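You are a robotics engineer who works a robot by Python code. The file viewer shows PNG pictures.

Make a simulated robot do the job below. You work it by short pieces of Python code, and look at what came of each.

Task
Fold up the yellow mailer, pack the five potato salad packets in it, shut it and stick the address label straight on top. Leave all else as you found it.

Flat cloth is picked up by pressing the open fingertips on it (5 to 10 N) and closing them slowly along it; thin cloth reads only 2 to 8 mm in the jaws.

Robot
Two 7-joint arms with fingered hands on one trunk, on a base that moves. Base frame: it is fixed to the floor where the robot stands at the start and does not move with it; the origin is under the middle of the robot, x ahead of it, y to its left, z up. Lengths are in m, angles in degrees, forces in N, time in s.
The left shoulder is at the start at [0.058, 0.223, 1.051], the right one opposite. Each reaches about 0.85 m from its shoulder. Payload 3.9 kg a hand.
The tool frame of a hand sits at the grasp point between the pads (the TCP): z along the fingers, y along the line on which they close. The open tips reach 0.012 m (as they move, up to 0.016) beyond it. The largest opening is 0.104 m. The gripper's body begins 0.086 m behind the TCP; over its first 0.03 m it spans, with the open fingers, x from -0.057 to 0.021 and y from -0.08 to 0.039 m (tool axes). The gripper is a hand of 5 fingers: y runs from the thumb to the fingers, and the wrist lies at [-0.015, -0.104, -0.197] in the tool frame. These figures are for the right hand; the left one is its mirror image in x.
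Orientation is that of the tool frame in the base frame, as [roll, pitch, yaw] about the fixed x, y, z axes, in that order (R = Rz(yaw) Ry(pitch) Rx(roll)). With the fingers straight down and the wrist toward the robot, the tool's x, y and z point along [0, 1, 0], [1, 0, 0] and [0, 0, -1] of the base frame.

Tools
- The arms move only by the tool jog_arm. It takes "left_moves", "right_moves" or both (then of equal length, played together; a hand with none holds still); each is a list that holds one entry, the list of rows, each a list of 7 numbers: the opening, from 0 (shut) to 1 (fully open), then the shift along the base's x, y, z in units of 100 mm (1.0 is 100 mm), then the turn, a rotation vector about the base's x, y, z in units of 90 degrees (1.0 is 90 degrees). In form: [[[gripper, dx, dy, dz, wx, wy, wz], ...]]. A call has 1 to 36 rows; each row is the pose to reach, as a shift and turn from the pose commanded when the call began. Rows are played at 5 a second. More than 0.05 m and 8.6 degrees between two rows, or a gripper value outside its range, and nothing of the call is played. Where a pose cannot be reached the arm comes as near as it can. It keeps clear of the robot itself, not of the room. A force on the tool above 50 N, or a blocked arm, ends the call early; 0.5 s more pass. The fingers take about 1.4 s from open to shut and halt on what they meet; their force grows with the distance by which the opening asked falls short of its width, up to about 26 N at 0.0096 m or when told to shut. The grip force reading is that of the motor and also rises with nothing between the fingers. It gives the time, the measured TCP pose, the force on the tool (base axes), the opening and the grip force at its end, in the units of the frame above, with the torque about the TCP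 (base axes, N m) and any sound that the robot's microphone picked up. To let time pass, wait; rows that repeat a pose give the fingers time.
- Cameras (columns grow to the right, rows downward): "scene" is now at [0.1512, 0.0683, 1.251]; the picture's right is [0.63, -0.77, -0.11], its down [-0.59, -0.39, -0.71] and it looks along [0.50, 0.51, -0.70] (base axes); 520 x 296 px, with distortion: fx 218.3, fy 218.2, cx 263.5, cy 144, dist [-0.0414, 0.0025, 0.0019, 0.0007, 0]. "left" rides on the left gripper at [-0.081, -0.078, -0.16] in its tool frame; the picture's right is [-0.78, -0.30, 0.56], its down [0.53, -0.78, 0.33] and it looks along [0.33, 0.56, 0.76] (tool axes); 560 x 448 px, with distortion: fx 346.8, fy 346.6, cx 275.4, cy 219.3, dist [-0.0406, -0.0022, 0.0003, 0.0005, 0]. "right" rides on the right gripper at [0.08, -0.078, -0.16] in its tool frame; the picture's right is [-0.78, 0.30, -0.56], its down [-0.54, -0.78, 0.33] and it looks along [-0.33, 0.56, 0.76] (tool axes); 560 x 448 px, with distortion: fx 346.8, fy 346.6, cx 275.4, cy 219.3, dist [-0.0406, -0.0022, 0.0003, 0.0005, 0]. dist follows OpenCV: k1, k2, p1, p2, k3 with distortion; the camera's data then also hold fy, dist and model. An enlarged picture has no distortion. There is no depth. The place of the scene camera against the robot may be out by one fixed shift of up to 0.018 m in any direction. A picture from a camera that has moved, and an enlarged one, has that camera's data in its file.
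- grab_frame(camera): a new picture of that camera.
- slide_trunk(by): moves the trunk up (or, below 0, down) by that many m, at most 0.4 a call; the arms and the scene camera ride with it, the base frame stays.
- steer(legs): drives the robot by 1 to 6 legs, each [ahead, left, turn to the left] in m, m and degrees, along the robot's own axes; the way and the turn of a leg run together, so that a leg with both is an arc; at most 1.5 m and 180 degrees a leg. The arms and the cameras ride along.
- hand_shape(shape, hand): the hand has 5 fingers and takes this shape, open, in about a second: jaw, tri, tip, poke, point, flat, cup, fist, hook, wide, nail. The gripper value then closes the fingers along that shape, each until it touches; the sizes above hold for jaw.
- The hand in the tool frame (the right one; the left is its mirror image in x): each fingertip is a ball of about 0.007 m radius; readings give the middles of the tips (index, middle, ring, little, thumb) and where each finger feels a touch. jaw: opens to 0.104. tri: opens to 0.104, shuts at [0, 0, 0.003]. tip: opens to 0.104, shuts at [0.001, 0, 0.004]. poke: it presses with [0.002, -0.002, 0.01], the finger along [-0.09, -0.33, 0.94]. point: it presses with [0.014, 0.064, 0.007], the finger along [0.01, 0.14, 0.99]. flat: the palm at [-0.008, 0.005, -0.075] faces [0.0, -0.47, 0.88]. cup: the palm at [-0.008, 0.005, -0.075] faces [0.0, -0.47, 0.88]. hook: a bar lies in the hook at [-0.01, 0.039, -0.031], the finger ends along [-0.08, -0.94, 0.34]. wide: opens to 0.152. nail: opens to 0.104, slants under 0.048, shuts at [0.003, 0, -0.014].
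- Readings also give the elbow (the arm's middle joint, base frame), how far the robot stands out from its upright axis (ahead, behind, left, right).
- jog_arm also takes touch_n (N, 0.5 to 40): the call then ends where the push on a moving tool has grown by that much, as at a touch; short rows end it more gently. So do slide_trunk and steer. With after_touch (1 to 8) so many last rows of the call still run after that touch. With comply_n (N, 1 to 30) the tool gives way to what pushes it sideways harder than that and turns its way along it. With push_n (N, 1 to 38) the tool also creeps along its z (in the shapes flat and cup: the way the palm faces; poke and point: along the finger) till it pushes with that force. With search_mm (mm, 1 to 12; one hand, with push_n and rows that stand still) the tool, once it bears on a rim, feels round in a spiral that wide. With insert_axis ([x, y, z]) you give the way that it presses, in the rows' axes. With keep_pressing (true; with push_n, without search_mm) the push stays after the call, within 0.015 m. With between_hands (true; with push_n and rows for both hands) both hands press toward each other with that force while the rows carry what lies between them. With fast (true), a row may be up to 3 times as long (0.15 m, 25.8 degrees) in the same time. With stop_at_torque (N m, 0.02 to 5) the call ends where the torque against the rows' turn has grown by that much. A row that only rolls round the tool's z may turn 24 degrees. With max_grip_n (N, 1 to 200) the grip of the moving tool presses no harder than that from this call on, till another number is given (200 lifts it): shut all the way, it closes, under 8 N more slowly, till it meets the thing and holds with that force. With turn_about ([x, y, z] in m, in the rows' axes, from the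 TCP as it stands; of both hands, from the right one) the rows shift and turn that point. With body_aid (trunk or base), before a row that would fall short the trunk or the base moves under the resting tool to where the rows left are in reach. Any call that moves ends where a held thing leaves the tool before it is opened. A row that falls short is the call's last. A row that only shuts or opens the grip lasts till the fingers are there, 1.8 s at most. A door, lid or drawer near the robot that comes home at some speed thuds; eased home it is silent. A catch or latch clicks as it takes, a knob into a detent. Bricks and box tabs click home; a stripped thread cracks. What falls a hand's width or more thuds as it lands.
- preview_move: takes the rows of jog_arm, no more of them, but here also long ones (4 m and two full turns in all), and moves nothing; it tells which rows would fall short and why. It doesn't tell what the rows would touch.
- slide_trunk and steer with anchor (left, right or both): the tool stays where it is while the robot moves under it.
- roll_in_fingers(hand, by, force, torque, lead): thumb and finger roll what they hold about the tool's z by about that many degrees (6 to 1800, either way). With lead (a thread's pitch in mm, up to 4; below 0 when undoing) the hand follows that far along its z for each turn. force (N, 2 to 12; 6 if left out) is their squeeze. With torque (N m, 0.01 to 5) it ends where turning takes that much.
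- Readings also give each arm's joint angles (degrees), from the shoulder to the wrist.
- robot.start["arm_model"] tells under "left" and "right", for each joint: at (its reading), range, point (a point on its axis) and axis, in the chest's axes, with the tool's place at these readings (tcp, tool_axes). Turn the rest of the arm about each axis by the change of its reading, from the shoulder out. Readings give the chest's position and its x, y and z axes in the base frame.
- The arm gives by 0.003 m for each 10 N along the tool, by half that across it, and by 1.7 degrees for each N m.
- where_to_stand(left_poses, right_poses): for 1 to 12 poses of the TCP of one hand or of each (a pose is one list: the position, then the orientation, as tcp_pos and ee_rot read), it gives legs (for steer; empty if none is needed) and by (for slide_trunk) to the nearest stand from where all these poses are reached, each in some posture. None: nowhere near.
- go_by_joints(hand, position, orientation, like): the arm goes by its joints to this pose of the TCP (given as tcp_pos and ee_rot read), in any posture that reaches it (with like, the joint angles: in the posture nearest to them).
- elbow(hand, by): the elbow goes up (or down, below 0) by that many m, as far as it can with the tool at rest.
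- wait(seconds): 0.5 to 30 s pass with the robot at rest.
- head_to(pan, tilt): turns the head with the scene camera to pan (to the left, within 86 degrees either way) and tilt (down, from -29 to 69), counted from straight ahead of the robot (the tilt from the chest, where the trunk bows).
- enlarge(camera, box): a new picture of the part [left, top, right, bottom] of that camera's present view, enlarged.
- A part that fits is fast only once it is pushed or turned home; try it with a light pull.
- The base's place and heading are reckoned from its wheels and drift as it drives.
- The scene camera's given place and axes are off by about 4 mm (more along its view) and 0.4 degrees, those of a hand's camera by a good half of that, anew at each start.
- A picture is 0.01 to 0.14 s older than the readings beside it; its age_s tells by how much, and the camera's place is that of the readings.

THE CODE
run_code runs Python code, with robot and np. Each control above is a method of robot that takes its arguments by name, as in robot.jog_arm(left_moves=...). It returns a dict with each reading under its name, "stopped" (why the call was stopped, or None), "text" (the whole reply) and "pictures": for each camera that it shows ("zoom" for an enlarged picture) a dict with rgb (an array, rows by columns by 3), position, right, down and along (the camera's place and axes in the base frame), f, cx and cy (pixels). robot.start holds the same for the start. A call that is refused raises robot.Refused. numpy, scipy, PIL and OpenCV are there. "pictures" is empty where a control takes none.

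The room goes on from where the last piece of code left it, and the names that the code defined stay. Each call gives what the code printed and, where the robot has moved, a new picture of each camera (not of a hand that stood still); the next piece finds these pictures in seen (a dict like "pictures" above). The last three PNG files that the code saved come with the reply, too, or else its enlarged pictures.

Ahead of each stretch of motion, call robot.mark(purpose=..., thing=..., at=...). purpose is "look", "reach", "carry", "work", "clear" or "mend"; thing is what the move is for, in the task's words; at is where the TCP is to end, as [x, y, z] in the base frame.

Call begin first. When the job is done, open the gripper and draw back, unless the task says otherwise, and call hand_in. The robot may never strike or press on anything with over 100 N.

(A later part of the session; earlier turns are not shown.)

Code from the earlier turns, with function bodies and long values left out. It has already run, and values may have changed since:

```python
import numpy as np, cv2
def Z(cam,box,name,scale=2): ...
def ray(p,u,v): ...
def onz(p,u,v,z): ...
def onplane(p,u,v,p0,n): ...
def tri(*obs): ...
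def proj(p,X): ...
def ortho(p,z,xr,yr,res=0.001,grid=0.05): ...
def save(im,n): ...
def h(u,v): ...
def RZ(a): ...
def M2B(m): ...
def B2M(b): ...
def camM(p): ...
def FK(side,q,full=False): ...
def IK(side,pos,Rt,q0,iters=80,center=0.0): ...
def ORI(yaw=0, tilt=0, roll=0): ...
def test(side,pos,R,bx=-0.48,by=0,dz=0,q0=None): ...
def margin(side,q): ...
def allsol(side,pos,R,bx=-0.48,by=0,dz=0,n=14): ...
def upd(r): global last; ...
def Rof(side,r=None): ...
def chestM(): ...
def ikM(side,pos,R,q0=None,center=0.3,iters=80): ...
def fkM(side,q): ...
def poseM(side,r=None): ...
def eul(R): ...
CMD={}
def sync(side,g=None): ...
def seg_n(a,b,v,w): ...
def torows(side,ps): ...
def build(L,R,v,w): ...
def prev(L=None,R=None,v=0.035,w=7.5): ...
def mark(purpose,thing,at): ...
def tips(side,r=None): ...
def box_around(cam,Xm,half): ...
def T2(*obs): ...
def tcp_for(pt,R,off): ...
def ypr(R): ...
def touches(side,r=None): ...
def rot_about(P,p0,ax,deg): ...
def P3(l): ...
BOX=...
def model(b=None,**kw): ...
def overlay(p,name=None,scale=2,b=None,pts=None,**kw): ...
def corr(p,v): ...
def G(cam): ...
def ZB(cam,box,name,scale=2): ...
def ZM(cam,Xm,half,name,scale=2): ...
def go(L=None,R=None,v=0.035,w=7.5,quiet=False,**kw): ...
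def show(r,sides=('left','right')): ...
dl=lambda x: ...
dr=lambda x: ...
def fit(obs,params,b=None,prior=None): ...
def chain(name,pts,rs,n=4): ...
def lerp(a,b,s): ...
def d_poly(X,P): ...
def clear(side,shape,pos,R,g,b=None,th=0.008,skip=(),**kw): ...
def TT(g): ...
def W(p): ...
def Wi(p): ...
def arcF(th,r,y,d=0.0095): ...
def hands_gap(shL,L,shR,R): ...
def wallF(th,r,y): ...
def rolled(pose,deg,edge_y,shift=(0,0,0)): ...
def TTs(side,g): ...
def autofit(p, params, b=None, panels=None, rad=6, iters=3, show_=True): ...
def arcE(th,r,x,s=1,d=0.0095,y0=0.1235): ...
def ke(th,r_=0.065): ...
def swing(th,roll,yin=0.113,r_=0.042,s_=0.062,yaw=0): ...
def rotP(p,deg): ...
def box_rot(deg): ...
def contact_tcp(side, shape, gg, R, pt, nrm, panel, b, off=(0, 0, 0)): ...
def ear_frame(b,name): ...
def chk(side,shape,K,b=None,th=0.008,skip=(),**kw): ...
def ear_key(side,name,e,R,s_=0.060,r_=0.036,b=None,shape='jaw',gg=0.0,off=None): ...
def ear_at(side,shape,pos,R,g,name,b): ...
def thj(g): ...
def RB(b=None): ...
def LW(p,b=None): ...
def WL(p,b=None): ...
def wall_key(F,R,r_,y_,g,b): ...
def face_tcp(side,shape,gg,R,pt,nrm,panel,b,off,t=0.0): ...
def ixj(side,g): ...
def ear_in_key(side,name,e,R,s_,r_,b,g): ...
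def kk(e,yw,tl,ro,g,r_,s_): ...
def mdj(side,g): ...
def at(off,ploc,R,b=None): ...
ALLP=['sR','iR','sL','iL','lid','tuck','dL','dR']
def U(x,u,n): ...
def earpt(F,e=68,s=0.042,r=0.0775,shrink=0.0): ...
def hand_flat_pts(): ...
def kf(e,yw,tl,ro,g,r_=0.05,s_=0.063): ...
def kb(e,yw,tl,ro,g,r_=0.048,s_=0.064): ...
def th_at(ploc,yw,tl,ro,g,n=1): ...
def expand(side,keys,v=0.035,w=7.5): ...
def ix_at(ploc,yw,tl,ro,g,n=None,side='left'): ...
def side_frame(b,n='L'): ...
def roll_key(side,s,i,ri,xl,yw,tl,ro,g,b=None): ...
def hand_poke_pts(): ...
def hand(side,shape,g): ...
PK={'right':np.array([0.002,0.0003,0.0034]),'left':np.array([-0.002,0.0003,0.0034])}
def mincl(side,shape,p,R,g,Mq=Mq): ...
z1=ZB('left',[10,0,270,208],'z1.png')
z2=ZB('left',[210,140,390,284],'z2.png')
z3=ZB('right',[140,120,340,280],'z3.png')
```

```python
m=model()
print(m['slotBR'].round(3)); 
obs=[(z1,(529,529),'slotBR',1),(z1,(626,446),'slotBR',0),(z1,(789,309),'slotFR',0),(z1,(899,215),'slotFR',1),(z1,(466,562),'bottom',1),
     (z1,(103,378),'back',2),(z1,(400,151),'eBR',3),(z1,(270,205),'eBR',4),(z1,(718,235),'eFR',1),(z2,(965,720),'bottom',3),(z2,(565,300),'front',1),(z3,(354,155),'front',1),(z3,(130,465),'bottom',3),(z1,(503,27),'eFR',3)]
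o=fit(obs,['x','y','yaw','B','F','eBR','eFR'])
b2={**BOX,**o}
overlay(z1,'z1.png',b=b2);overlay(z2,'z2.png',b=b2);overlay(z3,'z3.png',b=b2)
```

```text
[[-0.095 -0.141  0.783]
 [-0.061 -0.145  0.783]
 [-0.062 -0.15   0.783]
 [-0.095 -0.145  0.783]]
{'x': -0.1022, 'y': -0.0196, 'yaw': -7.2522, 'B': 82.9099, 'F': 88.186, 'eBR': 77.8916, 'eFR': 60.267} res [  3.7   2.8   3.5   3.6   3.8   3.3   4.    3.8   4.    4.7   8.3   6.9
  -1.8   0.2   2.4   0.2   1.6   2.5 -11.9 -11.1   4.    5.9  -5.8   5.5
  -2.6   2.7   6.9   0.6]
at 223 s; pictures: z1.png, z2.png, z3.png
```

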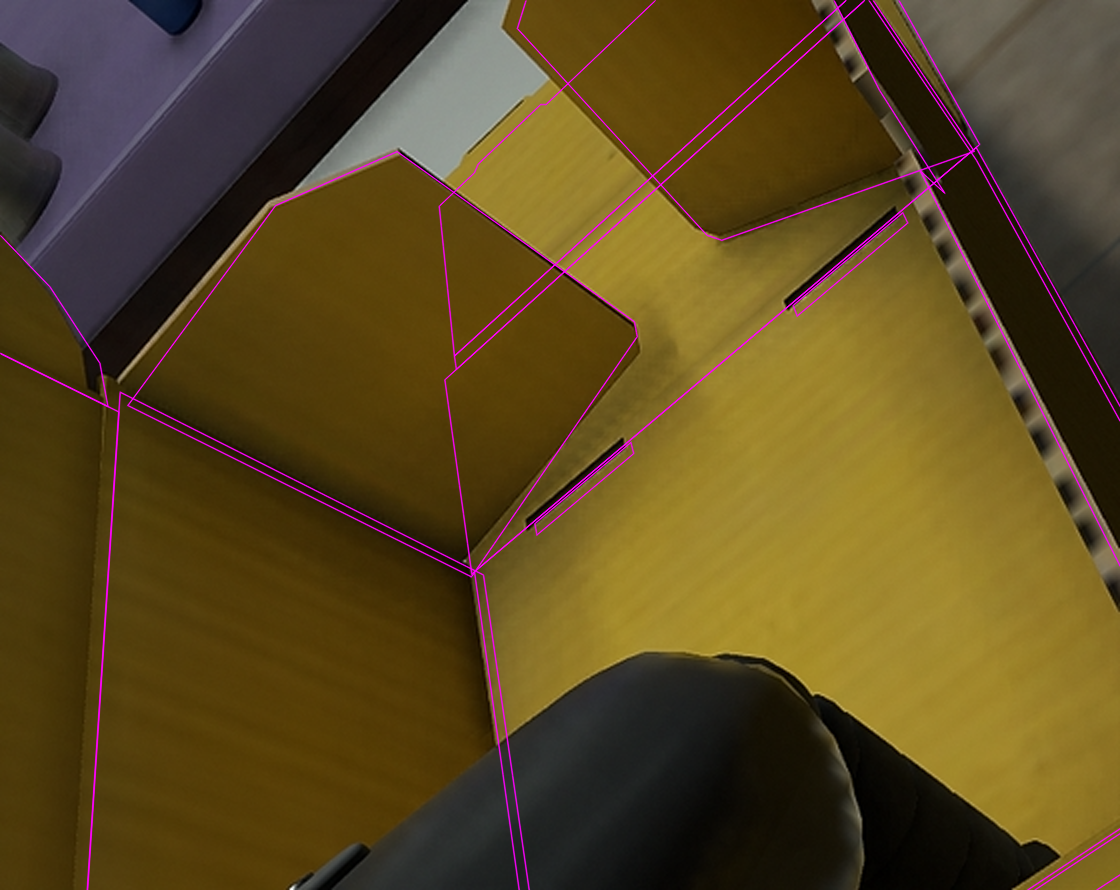

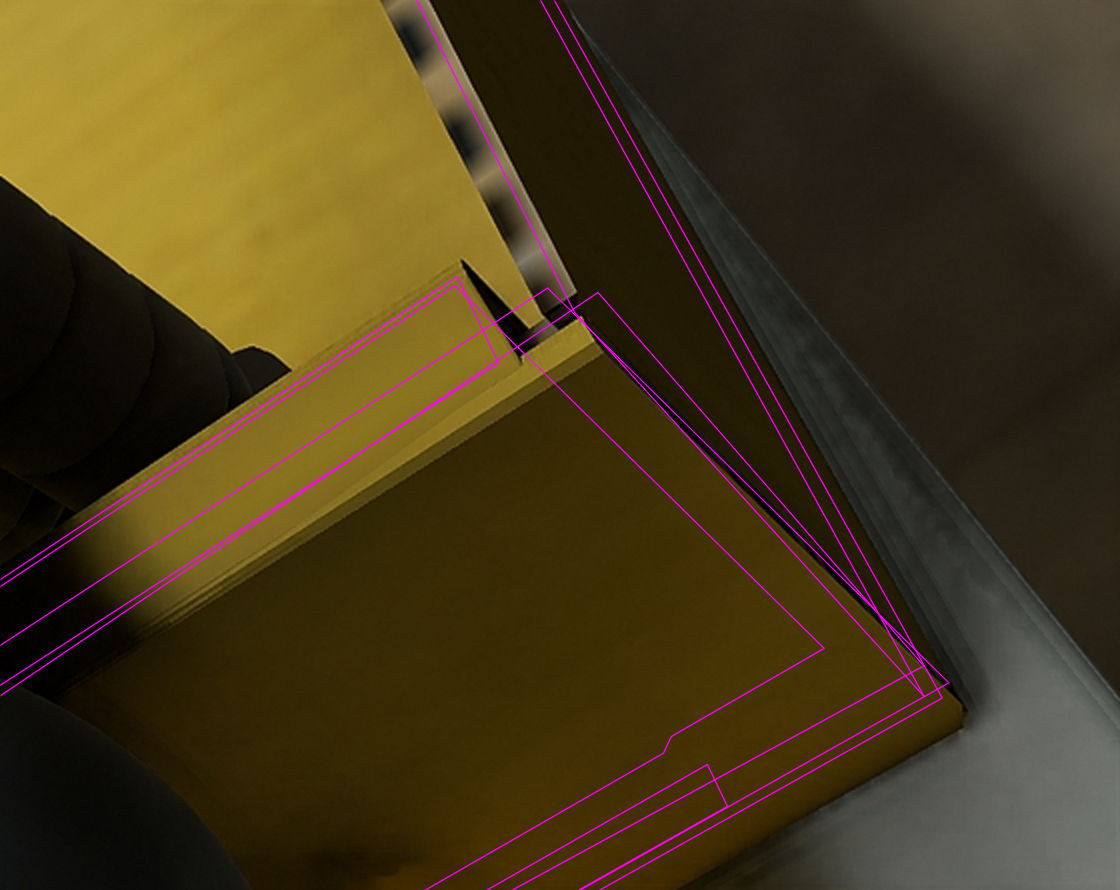

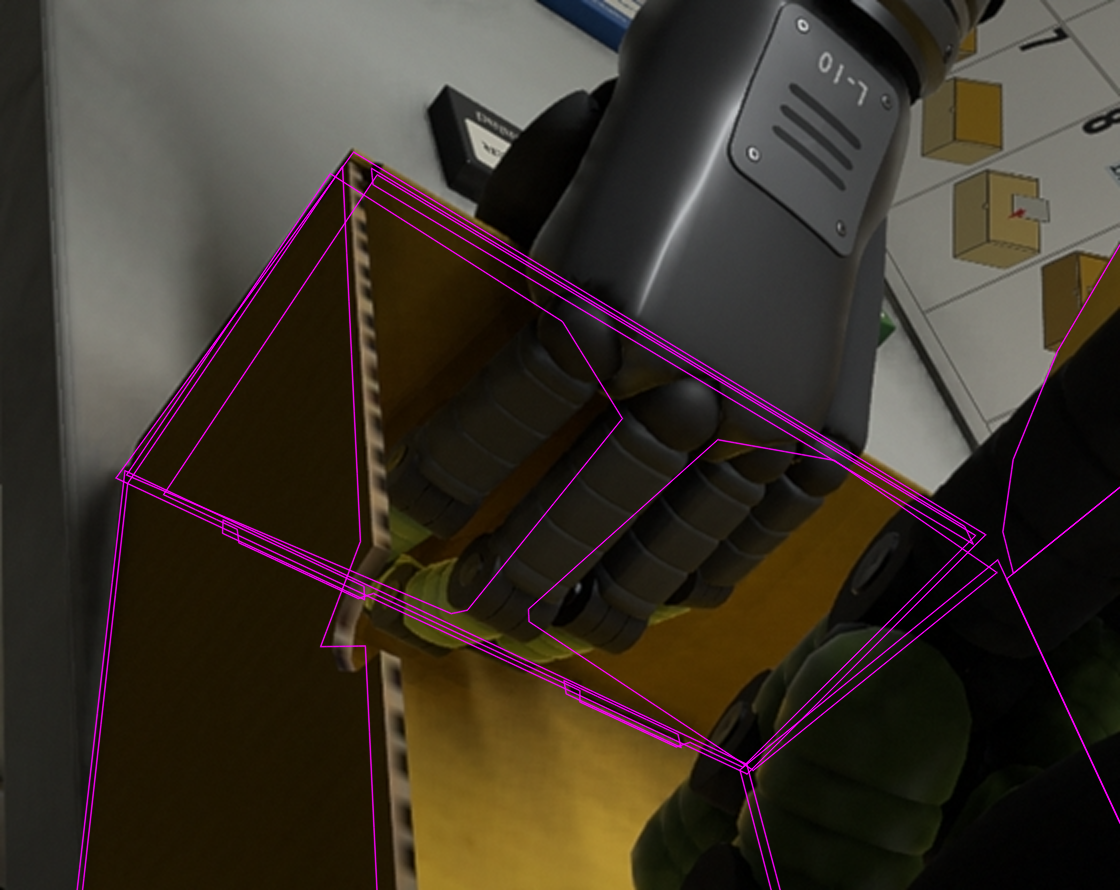

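```python
BOX.update(x=-0.1018,y=-0.0192,yaw=-7.0,B=82.5,F=89.5,eBR=78,eFR=60)
Rk=ORI(55,28,-17)
print('finger dir',(Rk@np.array([-0.09,-0.33,0.94])).round(2))
pL,RL=poseM('left')
p1=at(PK['right'],(-0.067,0.1205,0.102),Rk)
p0=CMD['right'][0]
pm=(p0+p1)/2+[0,0,0.012]
keys=[(pm,ORI(62,29,-8),1.0),(p1,Rk,1.0)]
print(p0,p1)
rows=expand('right',keys,0.04,7.5)
for p,R,g in rows: print(p.round(3),clear('right','poke',p,R,1.0),hands_gap('jaw',(pL,RL,0.1),'poke',(p,R,1.0)))
print(prev(R=keys,v=0.04))
```

```text
finger dir [ 0.39 -0.09 -0.92]
[-0.17488851 -0.08457913  0.8981    ] [-0.15380134  0.10642533  0.8883209 ]
[-0.171 -0.053  0.9  ] {} ('ixbase', 'ixtip', 116)
[-0.168 -0.021  0.903] {} ('ixbase', 'ixtip', 86)
[-0.164  0.011  0.905] {} ('palmtip', 'ixtip', 58)
[-0.161  0.043  0.9  ] {} ('palmtip', 'ixtip', 30)
[-0.157  0.075  0.894] {} ('palmtip', 'ixtip', 10)
[-0.154  0.106  0.888] {} ('palmtip', 'ixtip', 11)
6 rows: every row is in reach
right fingertips at the last pose, as now bent (base frame): [[0.445, 0.257, 0.884], [0.44, 0.231, 0.923], [0.452, 0.221, 0.934], [0.463, 0.215, 0.941], [0.423, 0.24, 0.916]]
{'stopped': None, 'text': 'every row is in reach\nright fingertips at the last pose, as now bent (base frame): [[0.445, 0.257, 0.884], [0.44, 0.231, 0.923], [0.452, 0.221, 0.934], [0.463, 0.215, 0.941], [0.423, 0.24, 0.916]]', 'every row is in reach': '', 'right fingertips at the last pose, as now bent (base frame)': [[0.445, 0.257, 0.884], [0.44, 0.231, 0.923], [0.452, 0.221, 0.934], [0.463, 0.215, 0.941], [0.423, 0.24, 0.916]], 'pictures': {}}
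at 223 s; pictures: scene
```

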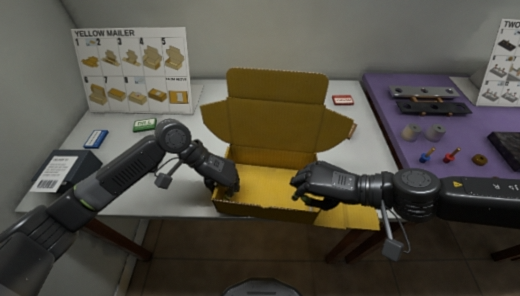

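```python
pm=p0*0.3+p1*0.7+[-0.014,0,0.012]
keys=[(pm,ORI(59,29,-12),1.0),(p1,Rk,1.0)]
for p,R,g in expand('right',keys,0.04,7.5): print(p.round(3),hands_gap('jaw',(pL,RL,0.1),'poke',(p,R,1.0)))
mark('reach','top of the left side wall of the mailer',p1)
r=go(R=keys,v=0.04)
X=LW((-0.067,0.1205,0.088))
a=ZM('left',X,40,'z1.png');b=ZM('right',X,50,'z2.png');c=ZM('scene',X,30,'z3.png')
tipc=tips('right')[0];print(WL(tipc))
overlay(a,'z1.png',pts=[tipc,tipc-[0,0,0.007],tipc-[0,0,0.014]]);overlay(b,'z2.png',pts=[tipc,tipc-[0,0,0.007],tipc-[0,0,0.014]])
```

```text
[-0.175 -0.051  0.899] ('ixbase', 'ixtip', 115)
[-0.175 -0.018  0.901] ('ixbase', 'ixtip', 86)
[-0.174  0.016  0.902] ('palmtip', 'ixtip', 59)
[-0.174  0.049  0.903] ('palmtip', 'ixtip', 37)
[-0.164  0.078  0.896] ('palmtip', 'ixtip', 17)
[-0.154  0.106  0.888] ('palmtip', 'ixtip', 11)
  off right [-0.0003 -0.0041 -0.0002] 0.3
t 225.9 stopped None
right M [-0.1541  0.1023  0.8881] [55.0, 27.9, -16.7] F [ 0.3  0.3 -0.1] open 0.0001 grip 0.0 q [78, 20, -109, 129, -5, -65, 71]
   index [-0.1536  0.1047  0.8856] thumb [-0.179   0.0931  0.9204]
   touch left [[-0.1291, 0.103, 0.7917], [-0.1112, 0.1008, 0.7915], [-0.0937, 0.0987, 0.793], [-0.079, 0.0974, 0.8034], [-0.1219, 0.1115, 0.7937]]
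[-0.06655717  0.11668451  0.10260486]
at 226 s; pictures: scene, right, z3.png, z1.png, z2.png
```

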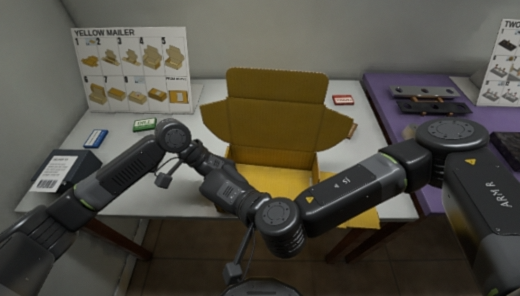

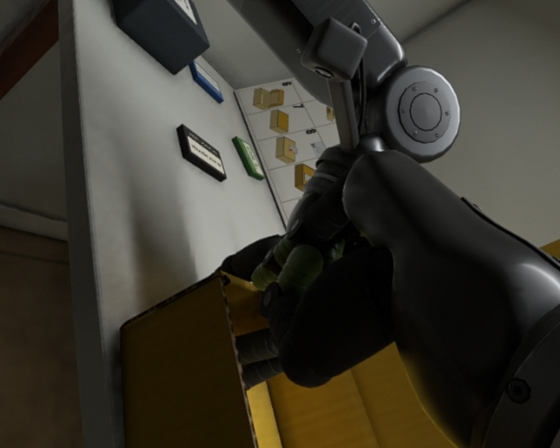

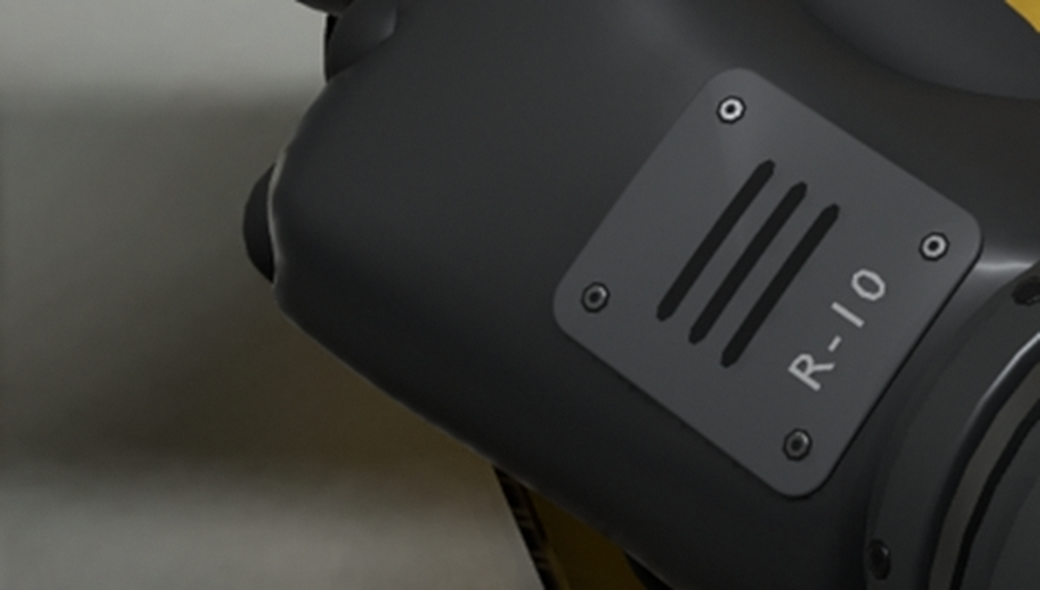

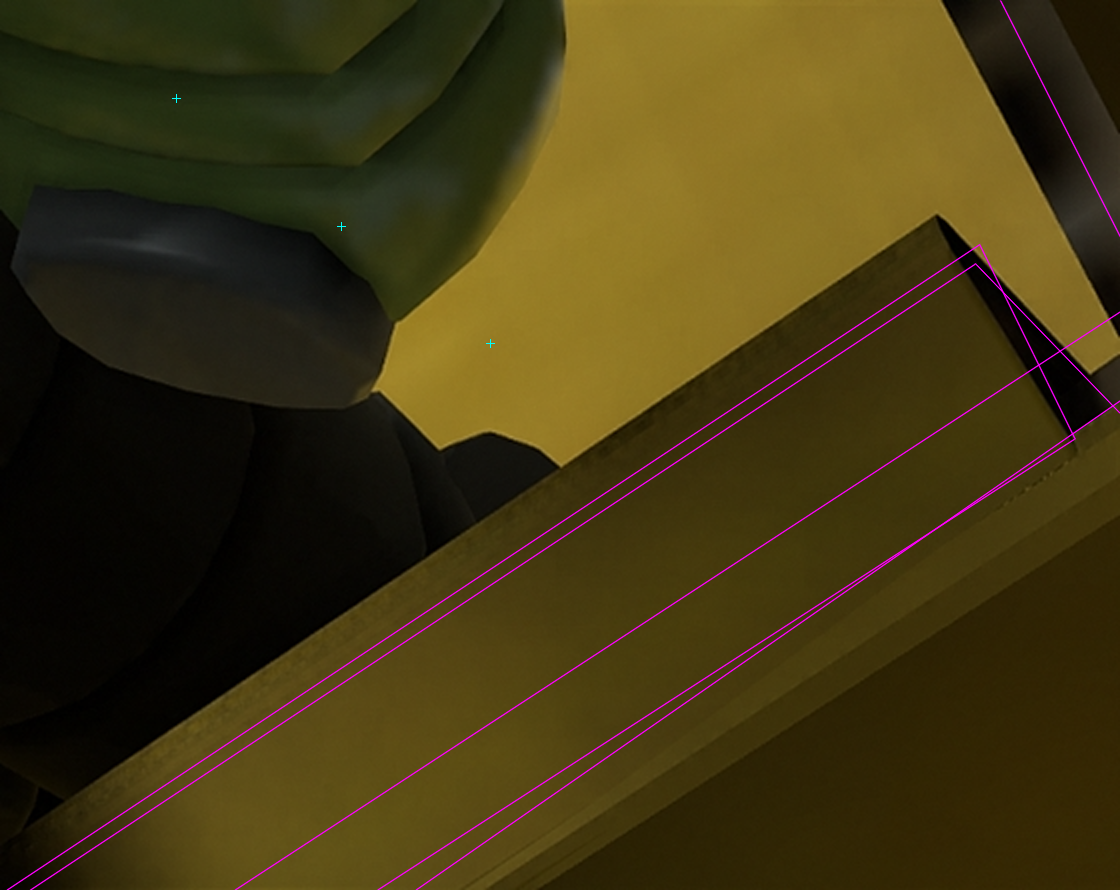

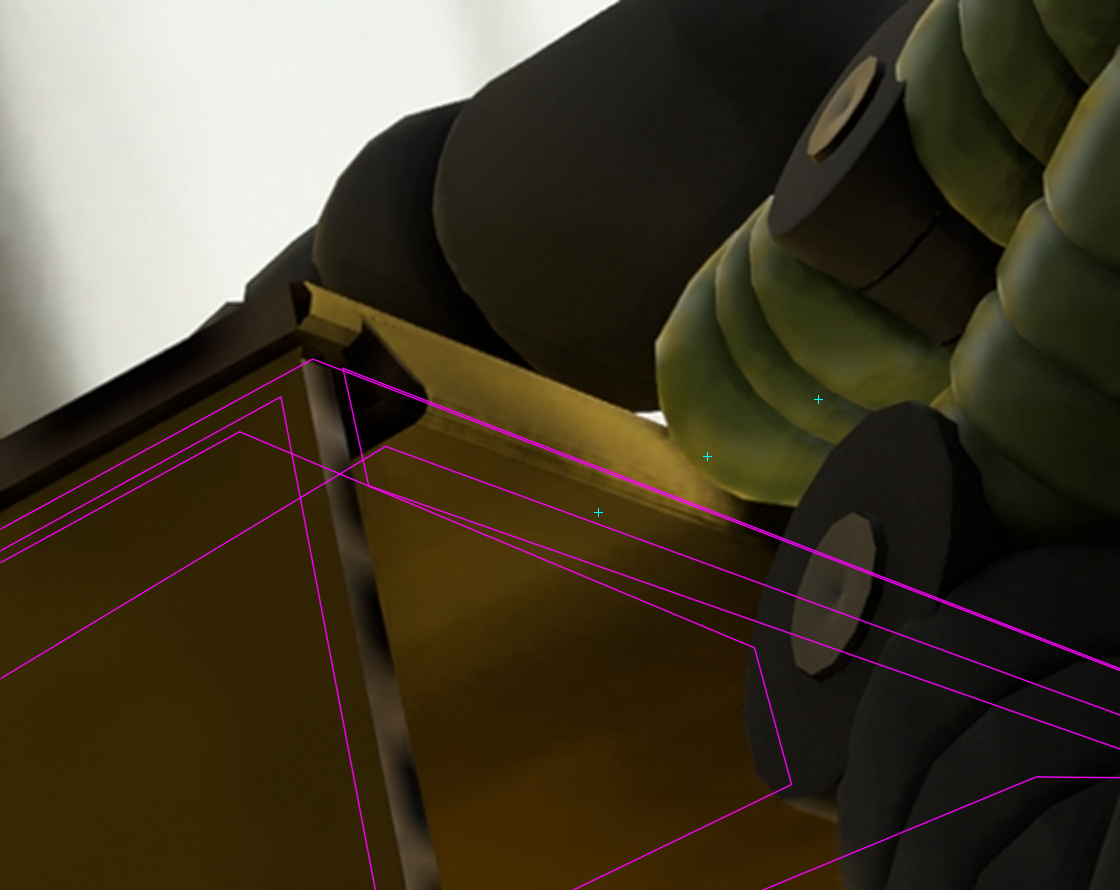

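```python
A=T2((a,937,215),(b,428,397));print(A)
B=T2((a,1075,450),(b,365,320));print(B)
print(r['text'][:1500])
```

```text
(array([-0.16505777,  0.11015481,  0.8706022 ]), [0.0002, 0.0002])
(array([-0.1640881 ,  0.11607273,  0.8675742 ]), [0.0, 0.0])
time: 225.9
left_tcp_pos: [0.475, 0.2658, 0.7952]
left_ee_rot: [-177.2, 4.9, 17.5]
left_contact_force: [0.3, -1.1, 3.8]
left_moment: [0.0, 0.0, -0.08]
left_opening: 0.0048
left_grasp_force: 18.4
left_shape: jaw
left_fingertips: [[-0.007, 0.0078, 0.0032], [0.0108, 0.0076, 0.0032], [0.0288, 0.0069, 0.0004], [0.0424, 0.0063, -0.0136], [-0.0009, -0.0102, 0.0025]]
left_touch: [[-0.0072, 0.0033, 0.004], [0.0108, 0.003, 0.0026], [0.0283, 0.0026, -0.0003], [0.0421, 0.0013, -0.0119], [-0.0014, -0.0062, 0.0019]]
left_joint angles: [43.5, 35.7, -51.1, 99.9, 81.8, -81.1, -49.3]
left_elbow: [0.1937, 0.46, 0.9572]
right_tcp_pos: [0.4465, 0.2493, 0.8881]
right_ee_rot: [152.1, 16.7, 170.3]
right_contact_force: [0.1, 0.4, -0.1]
right_moment: [-0.01, 0.01, -0.03]
right_opening: 0.0001
right_grasp_force: 0.0
right_shape: poke
right_fingertips: [[0.0017, 0.001, 0.0029], [-0.0085, -0.0037, -0.047], [-0.0251, -0.0071, -0.0548], [-0.0362, -0.0089, -0.0613], [0.0052, -0.0028, -0.0414]]
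right_joint angles: [77.8, 20.1, -109.4, 128.8, -4.6, -64.8, 70.9]
right_elbow: [0.6058, -0.1363, 1.0687]
right joints allow a turn about the tool's z of: [90.0, -100.0]
trunk travel left (down, up): [-0.275, 0.116]
robot x, y, heading: [0.1703, 0.0074, 25.8]
stands out: [0.486, 0.381, 0.481, 0.388]
chest position: [0.1607, 0.0019, 1.1598]
chest axes: [[0.9004, 0.4321, -0.0511], [-0.4327, 0.9015, -0.0004], [0.0459, 0.0225, 0.9987]]
head pan, tilt: [0.1, 48.0]
at 226 s; pictures: none, as the robot has not moved
```

```python
p2=at(PK['right'],(-0.0705,0.1215,0.0965),Rk)
mark('work','top of the left side wall: press the tabs into their slots',p2-[0,0,0.005])
r=go(R=[(p2,Rk,1.0,2)],quiet=True)
t=WL(tips('right')[0]);print(t,r['stopped'],r['right_contact_force'])
if abs(t[1]-0.1215)<0.002:
    p3=poseM('right')[0]-[0,0,0.018]
    r=go(R=[(p3,Rk,1.0,6)],touch_n=32)
    show(r,['left']);print(WL(tips('right')[0]))
```

```text
off right [ 0.0004  0.0033 -0.0014] 0.2
[-0.07029831  0.12508719  0.095909  ] None [0.0, 0.4, 0.7]
at 227 s; pictures: scene, right
```

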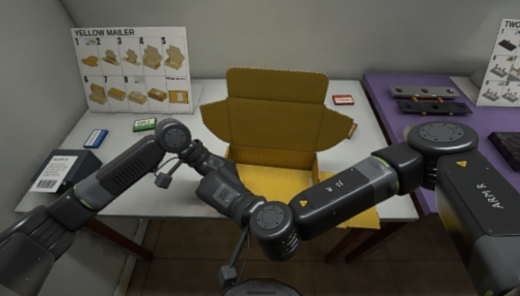

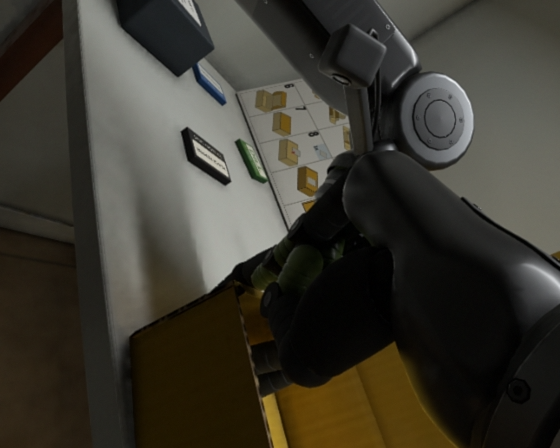

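```python
p2=at(PK['right'],(-0.0705,0.1215,0.0958),Rk)
p3=p2-[0,0,0.018]
r=go(R=[(p2,Rk,1.0,1),(p3,Rk,1.0,6)],touch_n=32)
show(r,['left']);print(WL(tips('right')[0]))
```

```text
off right [-0.0005  0.0021  0.0078] 0.7
t 228.8 stopped None
right M [-0.1577  0.11    0.8719] [54.7, 28.7, -17.1] F [-1.4  2.  15. ] open 0.0001 grip 0.0 q [75, 18, -111, 126, -8, -65, 72]
   index [-0.1551  0.1154  0.8709] thumb [-0.183   0.1006  0.9038]
   touch left [[-0.1299, 0.1031, 0.7909], [-0.1105, 0.1014, 0.7894], [-0.0955, 0.0986, 0.7918], [-0.0783, 0.0975, 0.8026], [-0.1225, 0.1124, 0.7922]]
   touch right [[-0.1549, 0.114, 0.8668], None, None, None, None]
t 228.8 stopped None
left M [-0.1213  0.1048  0.7952] [-97.6, -2.9, -4.8] F [ 1.8 -2.3  3.8] open 0.0037 grip 18.1 q [43, 36, -51, 100, 82, -81, -49]
   index [-0.1307  0.0994  0.7906] thumb [-0.1205  0.1174  0.7928]
   touch left [[-0.1299, 0.1031, 0.7909], [-0.1105, 0.1014, 0.7894], [-0.0955, 0.0986, 0.7918], [-0.0783, 0.0975, 0.8026], [-0.1225, 0.1124, 0.7922]]
   touch right [[-0.1549, 0.114, 0.8668], None, None, None, None]
[-0.06929722  0.12710967  0.08791636]
at 229 s; pictures: scene, right
```

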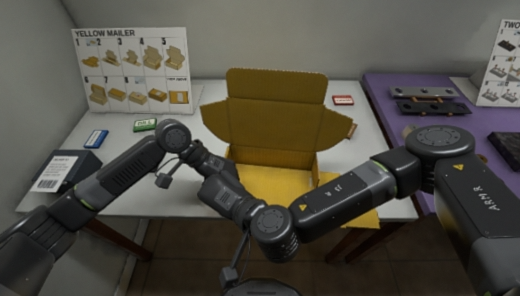

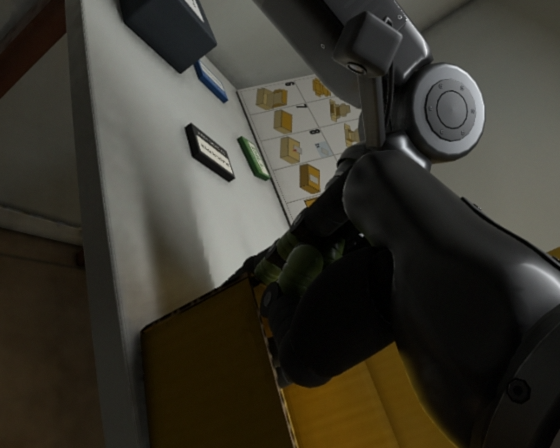

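```python
print(r['text'])
a=ZM('left',X,60,'z1.png');b=ZM('right',X,70,'z2.png');c=ZM('scene',LW((0.04,0.12,0.0)),25,'z3.png')
```

```text
time: 228.8
left_tcp_pos: [0.4751, 0.2656, 0.7952]
left_ee_rot: [-177.1, 4.8, 17.6]
left_contact_force: [2.6, -1.3, 3.8]
left_moment: [0.03, -0.04, -0.02]
left_opening: 0.0037
left_grasp_force: 18.1
left_shape: jaw
left_fingertips: [[-0.0082, 0.0069, 0.005], [0.0108, 0.0076, 0.0032], [0.0274, 0.0065, -0.0002], [0.0427, 0.0068, -0.0122], [-0.0007, -0.0124, 0.0031]]
left_touch: [[-0.0079, 0.0031, 0.0048], [0.0116, 0.0022, 0.0047], [0.0266, 0.0028, 0.001], [0.0428, 0.001, -0.0111], [-0.002, -0.0072, 0.0035]]
left_joint angles: [43.4, 35.6, -51.2, 99.7, 81.6, -80.9, -49.4]
left_elbow: [0.1908, 0.4631, 0.9569]
right_tcp_pos: [0.44, 0.2547, 0.8719]
right_ee_rot: [151.3, 17.1, 169.9]
right_contact_force: [-2.1, 1.2, 15.0]
right_moment: [0.06, 0.03, 0.02]
right_opening: 0.0001
right_grasp_force: 0.0
right_shape: poke
right_fingertips: [[0.0013, 0.0049, 0.0034], [-0.0085, -0.0037, -0.047], [-0.0251, -0.0071, -0.0548], [-0.0362, -0.0089, -0.0613], [0.0052, -0.0028, -0.0414]]
right_touch: [[0.0016, 0.0019, 0.0066], -, -, -, -]
right_joint angles: [75.1, 18.4, -110.8, 126.3, -8.5, -65.2, 71.9]
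right_elbow: [0.601, -0.131, 1.0541]
right joints allow a turn about the tool's z of: [90.0, -100.0]
trunk travel left (down, up): [-0.275, 0.116]
robot x, y, heading: [0.1703, 0.0074, 25.8]
stands out: [0.485, 0.381, 0.481, 0.379]
chest position: [0.1601, 0.0, 1.162]
chest axes: [[0.9004, 0.4322, -0.0494], [-0.4327, 0.9015, -0.0003], [0.0444, 0.0216, 0.9988]]
head pan, tilt: [0.1, 48.0]
at 229 s; pictures: z1.png, z2.png, z3.png
```

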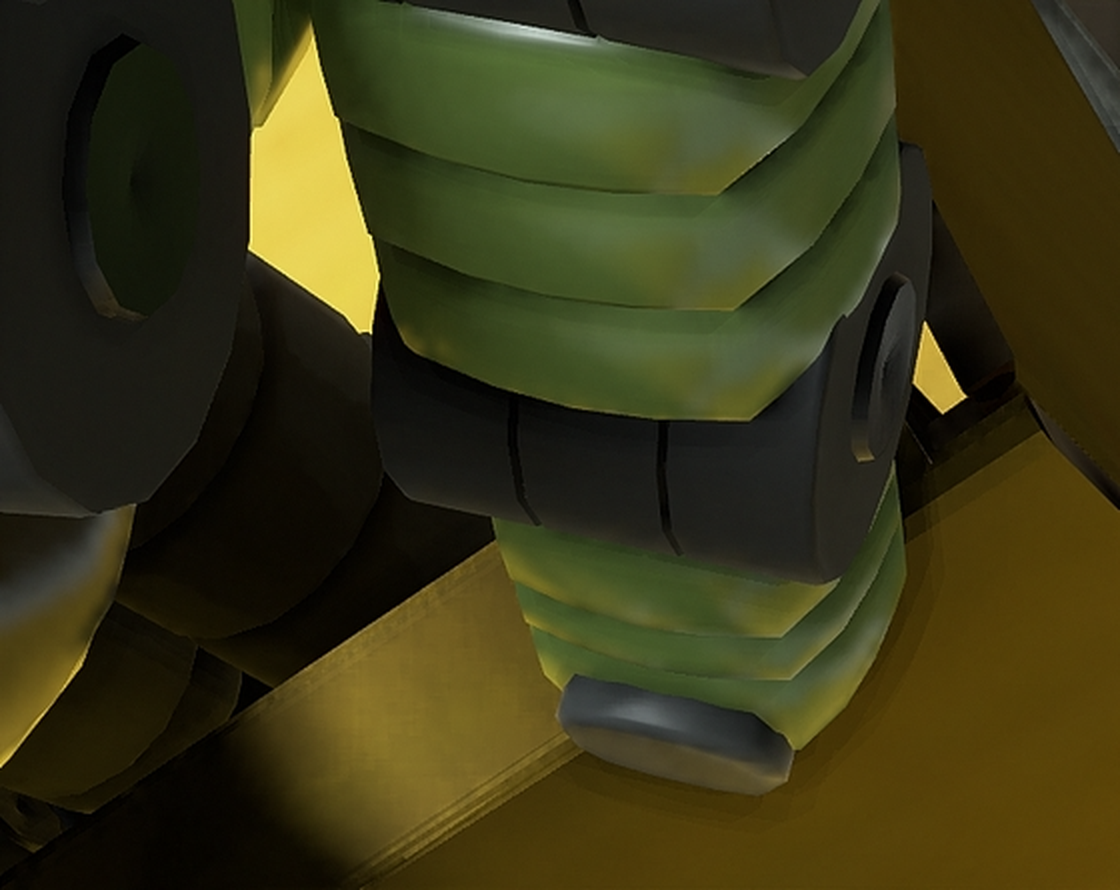

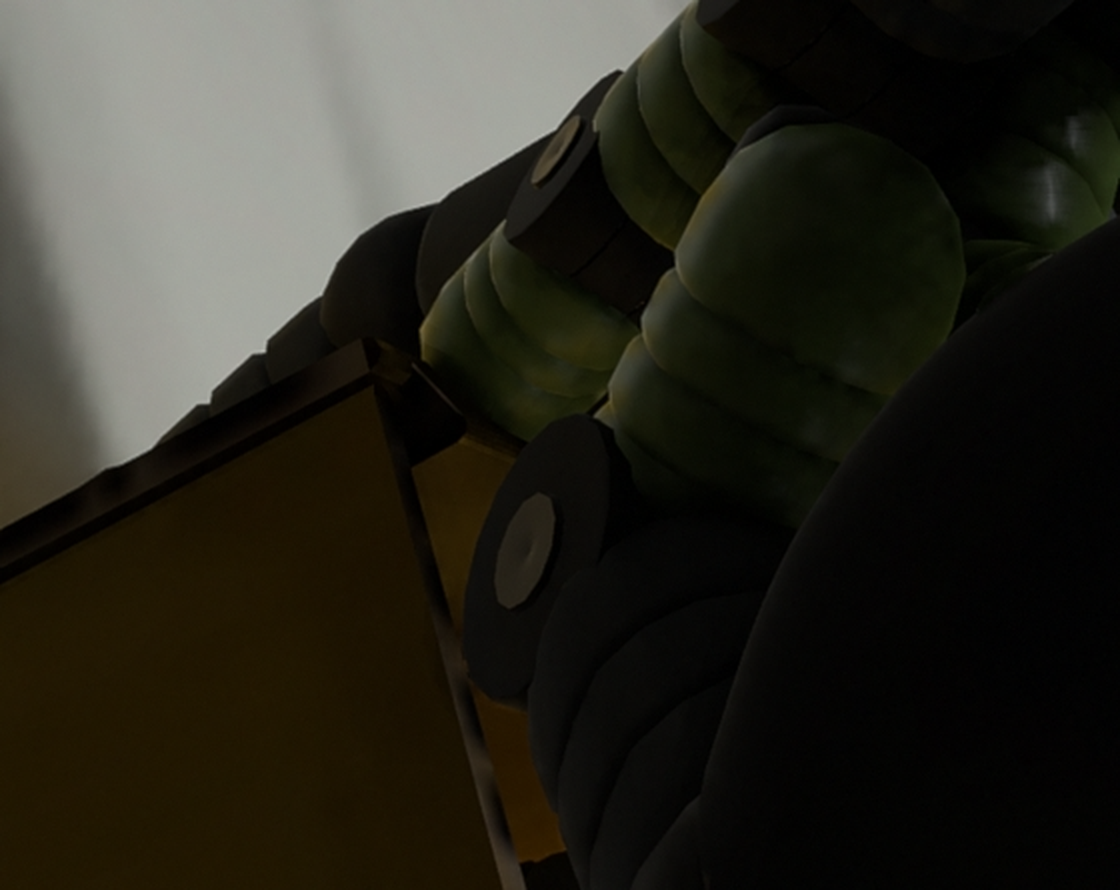

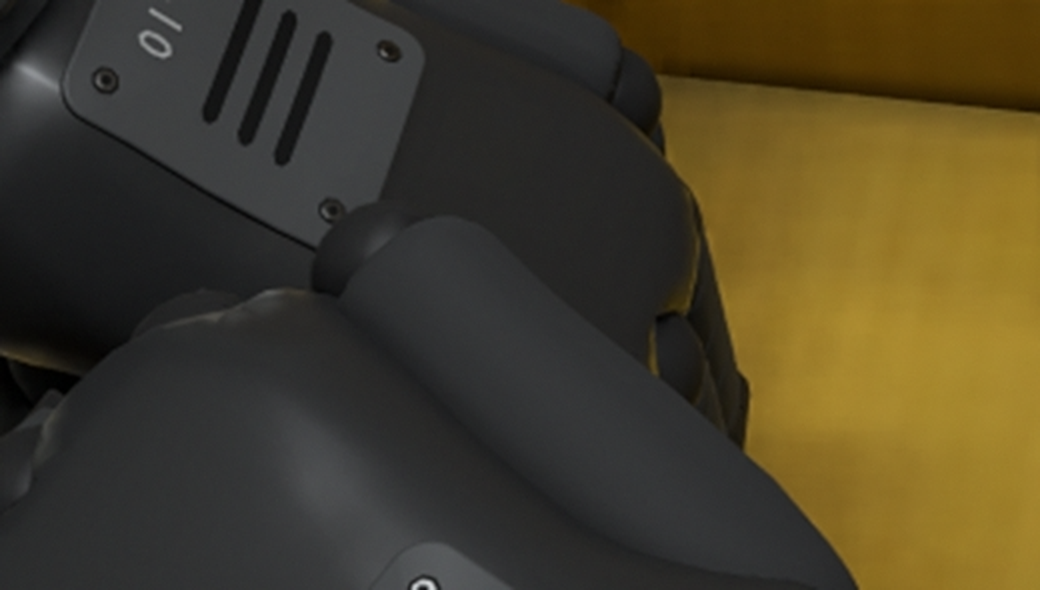

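```python
ey=LW((0,1,0))-LW((0,0,0))
pc=CMD['right'][0].copy();print(pc,CMD['left'])
q1=pc-ey*0.009-[0,0,0.003];q2=q1-[0,0,0.010]
Lk=[(CMD['left'][0],CMD['left'][1],0.0,8)]
r=go(L=Lk,R=[(q1,Rk,1.0,4),(q2,Rk,1.0,4)],touch_n=22,max_grip_n=8)
print(WL(tips('right')[0]),WL(np.array(touches('right')[0])))
a=ZM('left',X,60,'z1.png');b=ZM('right',X,70,'z2.png')
```

```text
[-0.15715338  0.10784442  0.8641209 ] [array([-0.12141639,  0.10599063,  0.7937    ]), array([[ 0.98697775, -0.14004876, -0.07912822],
       [-0.13519913, -0.988771  ,  0.06366392],
       [-0.08715574, -0.0521368 , -0.99482945]]), 0.0]
  off left [-0.0008 -0.0039  0.0029] 0.4
  off right [0.0004 0.0044 0.0037] 0.4
t 231.0 stopped None
left M [-0.1222  0.1021  0.7966] [-97.8, -2.6, -4.9] F [-1.4 -8.6  4.1] open 0.006 grip 8.1 q [43, 35, -51, 100, 82, -81, -49]
   index [-0.1313  0.0914  0.7918] thumb [-0.1234  0.1114  0.7952]
right M [-0.1578  0.1033  0.8548] [54.8, 28.4, -17.0] F [0.6 9.1 4.6] open 0.0001 grip 0.0 q [73, 20, -112, 126, -11, -64, 72]
   index [-0.1597  0.1041  0.851 ] thumb [-0.183   0.094   0.8868]
   touch left [[-0.1324, 0.0951, 0.7917], [-0.1118, 0.0957, 0.7873], None, None, [-0.1225, 0.1055, 0.7947]]
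   touch right [[-0.1584, 0.0992, 0.8513], None, None, None, None]
[-0.07245588  0.1153371   0.06800114] [-0.07060744  0.11061966  0.0683    ]
at 231 s; pictures: scene, right, left, z1.png, z2.png
```

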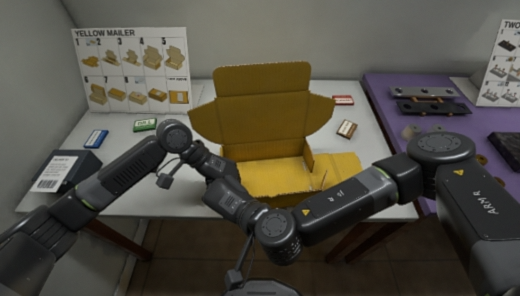

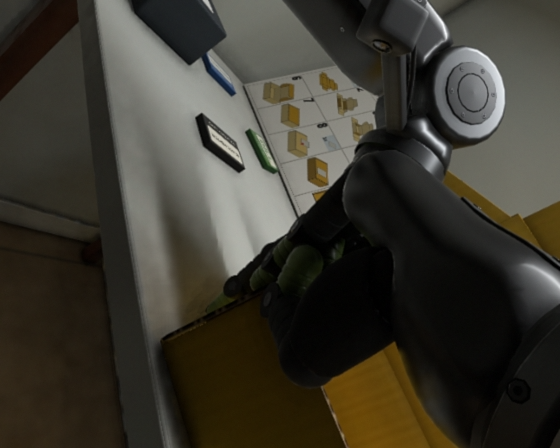

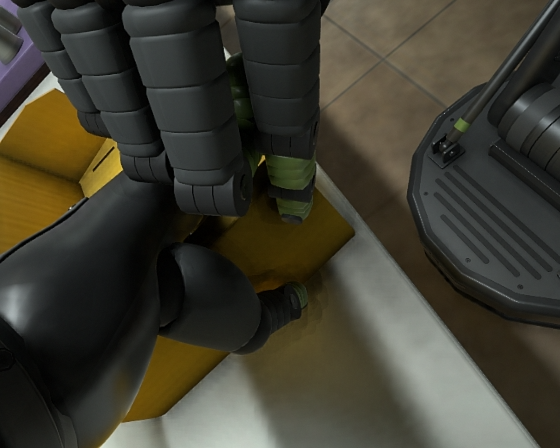

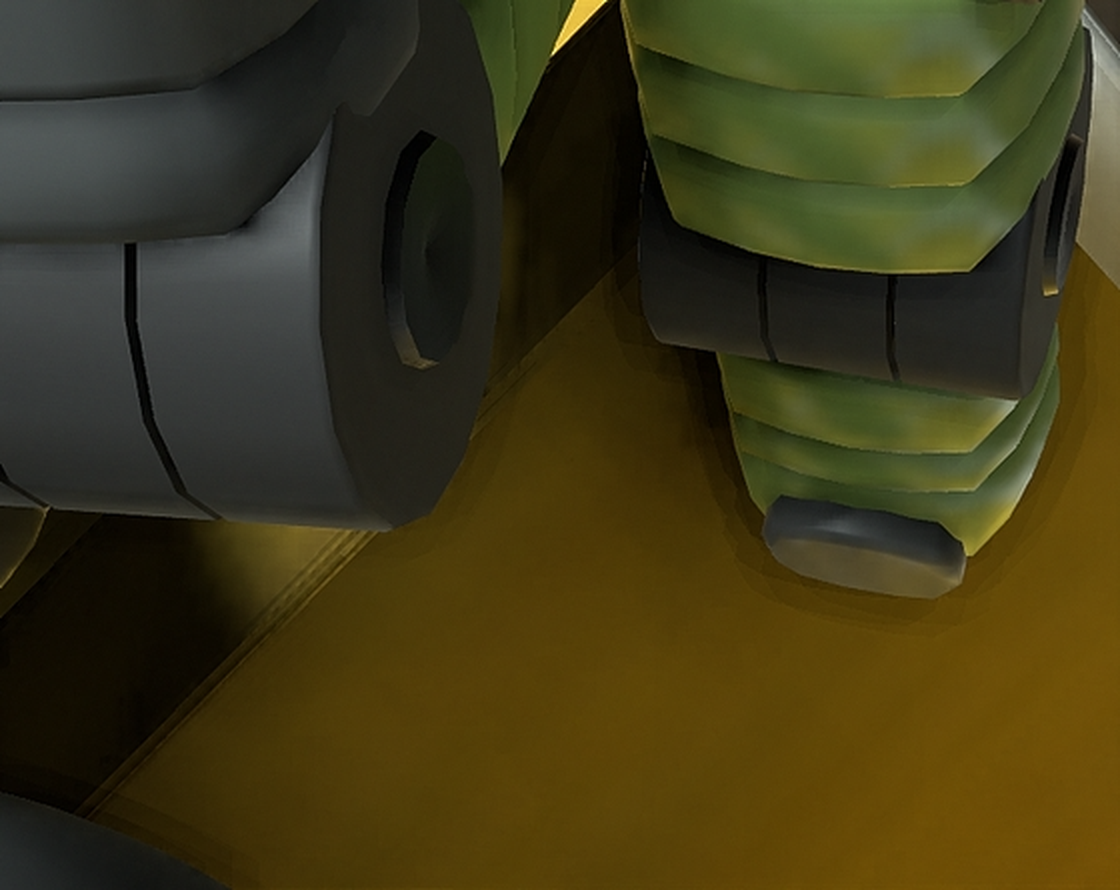

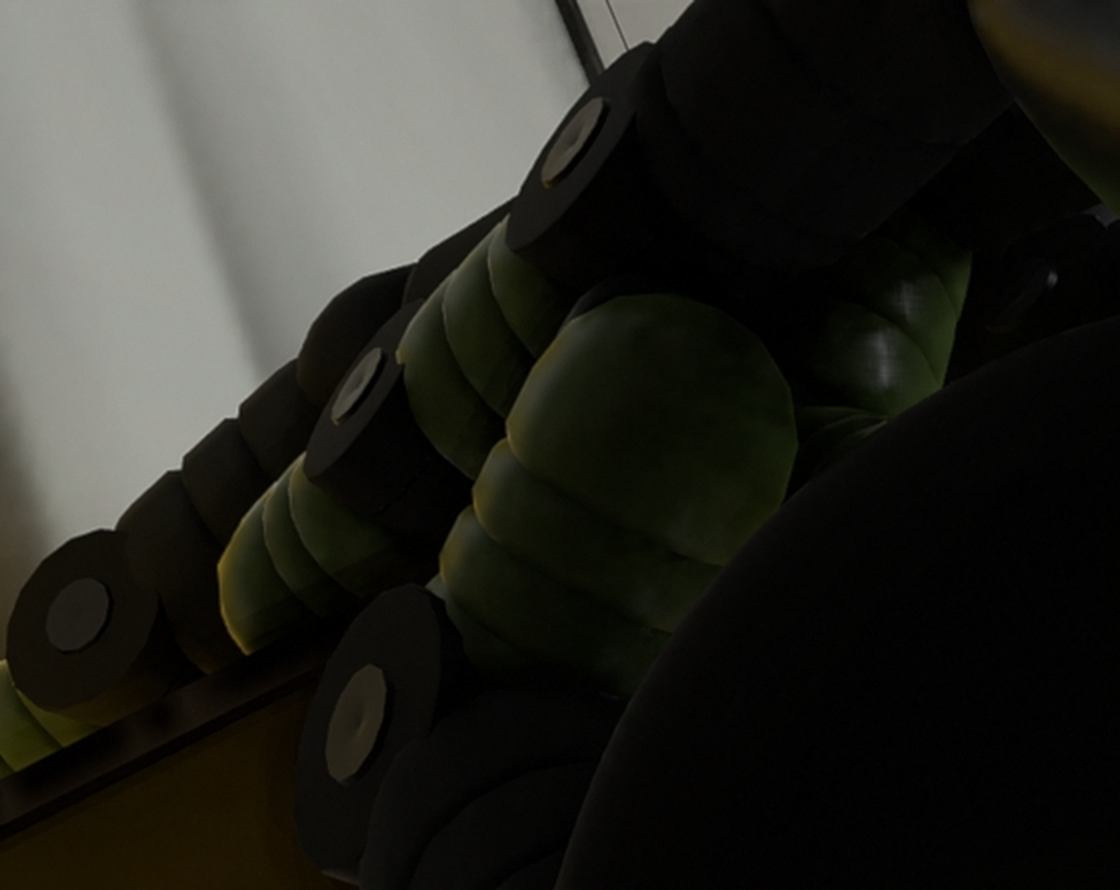

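```python
ps=G('scene');pl=G('left');pr=G('right')
zs=ZB('scene',[170,50,390,230],'z3.png')
o=autofit(zs,['x','y','yaw','B'],{**BOX,'x':-0.085,'y':-0.02,'yaw':7,'B':80},ALLP,rad=25,iters=6)
b2={**BOX,**o}
overlay(zs,'z3.png',b=b2);overlay(pl,'z1.png',b=b2);overlay(pr,'z2.png',b=b2)
```

```text
{'x': -0.0652, 'y': -0.016, 'yaw': 7.2375, 'B': 85.9933} 117 0.75
at 231 s; pictures: z3.png, z1.png, z2.png
```

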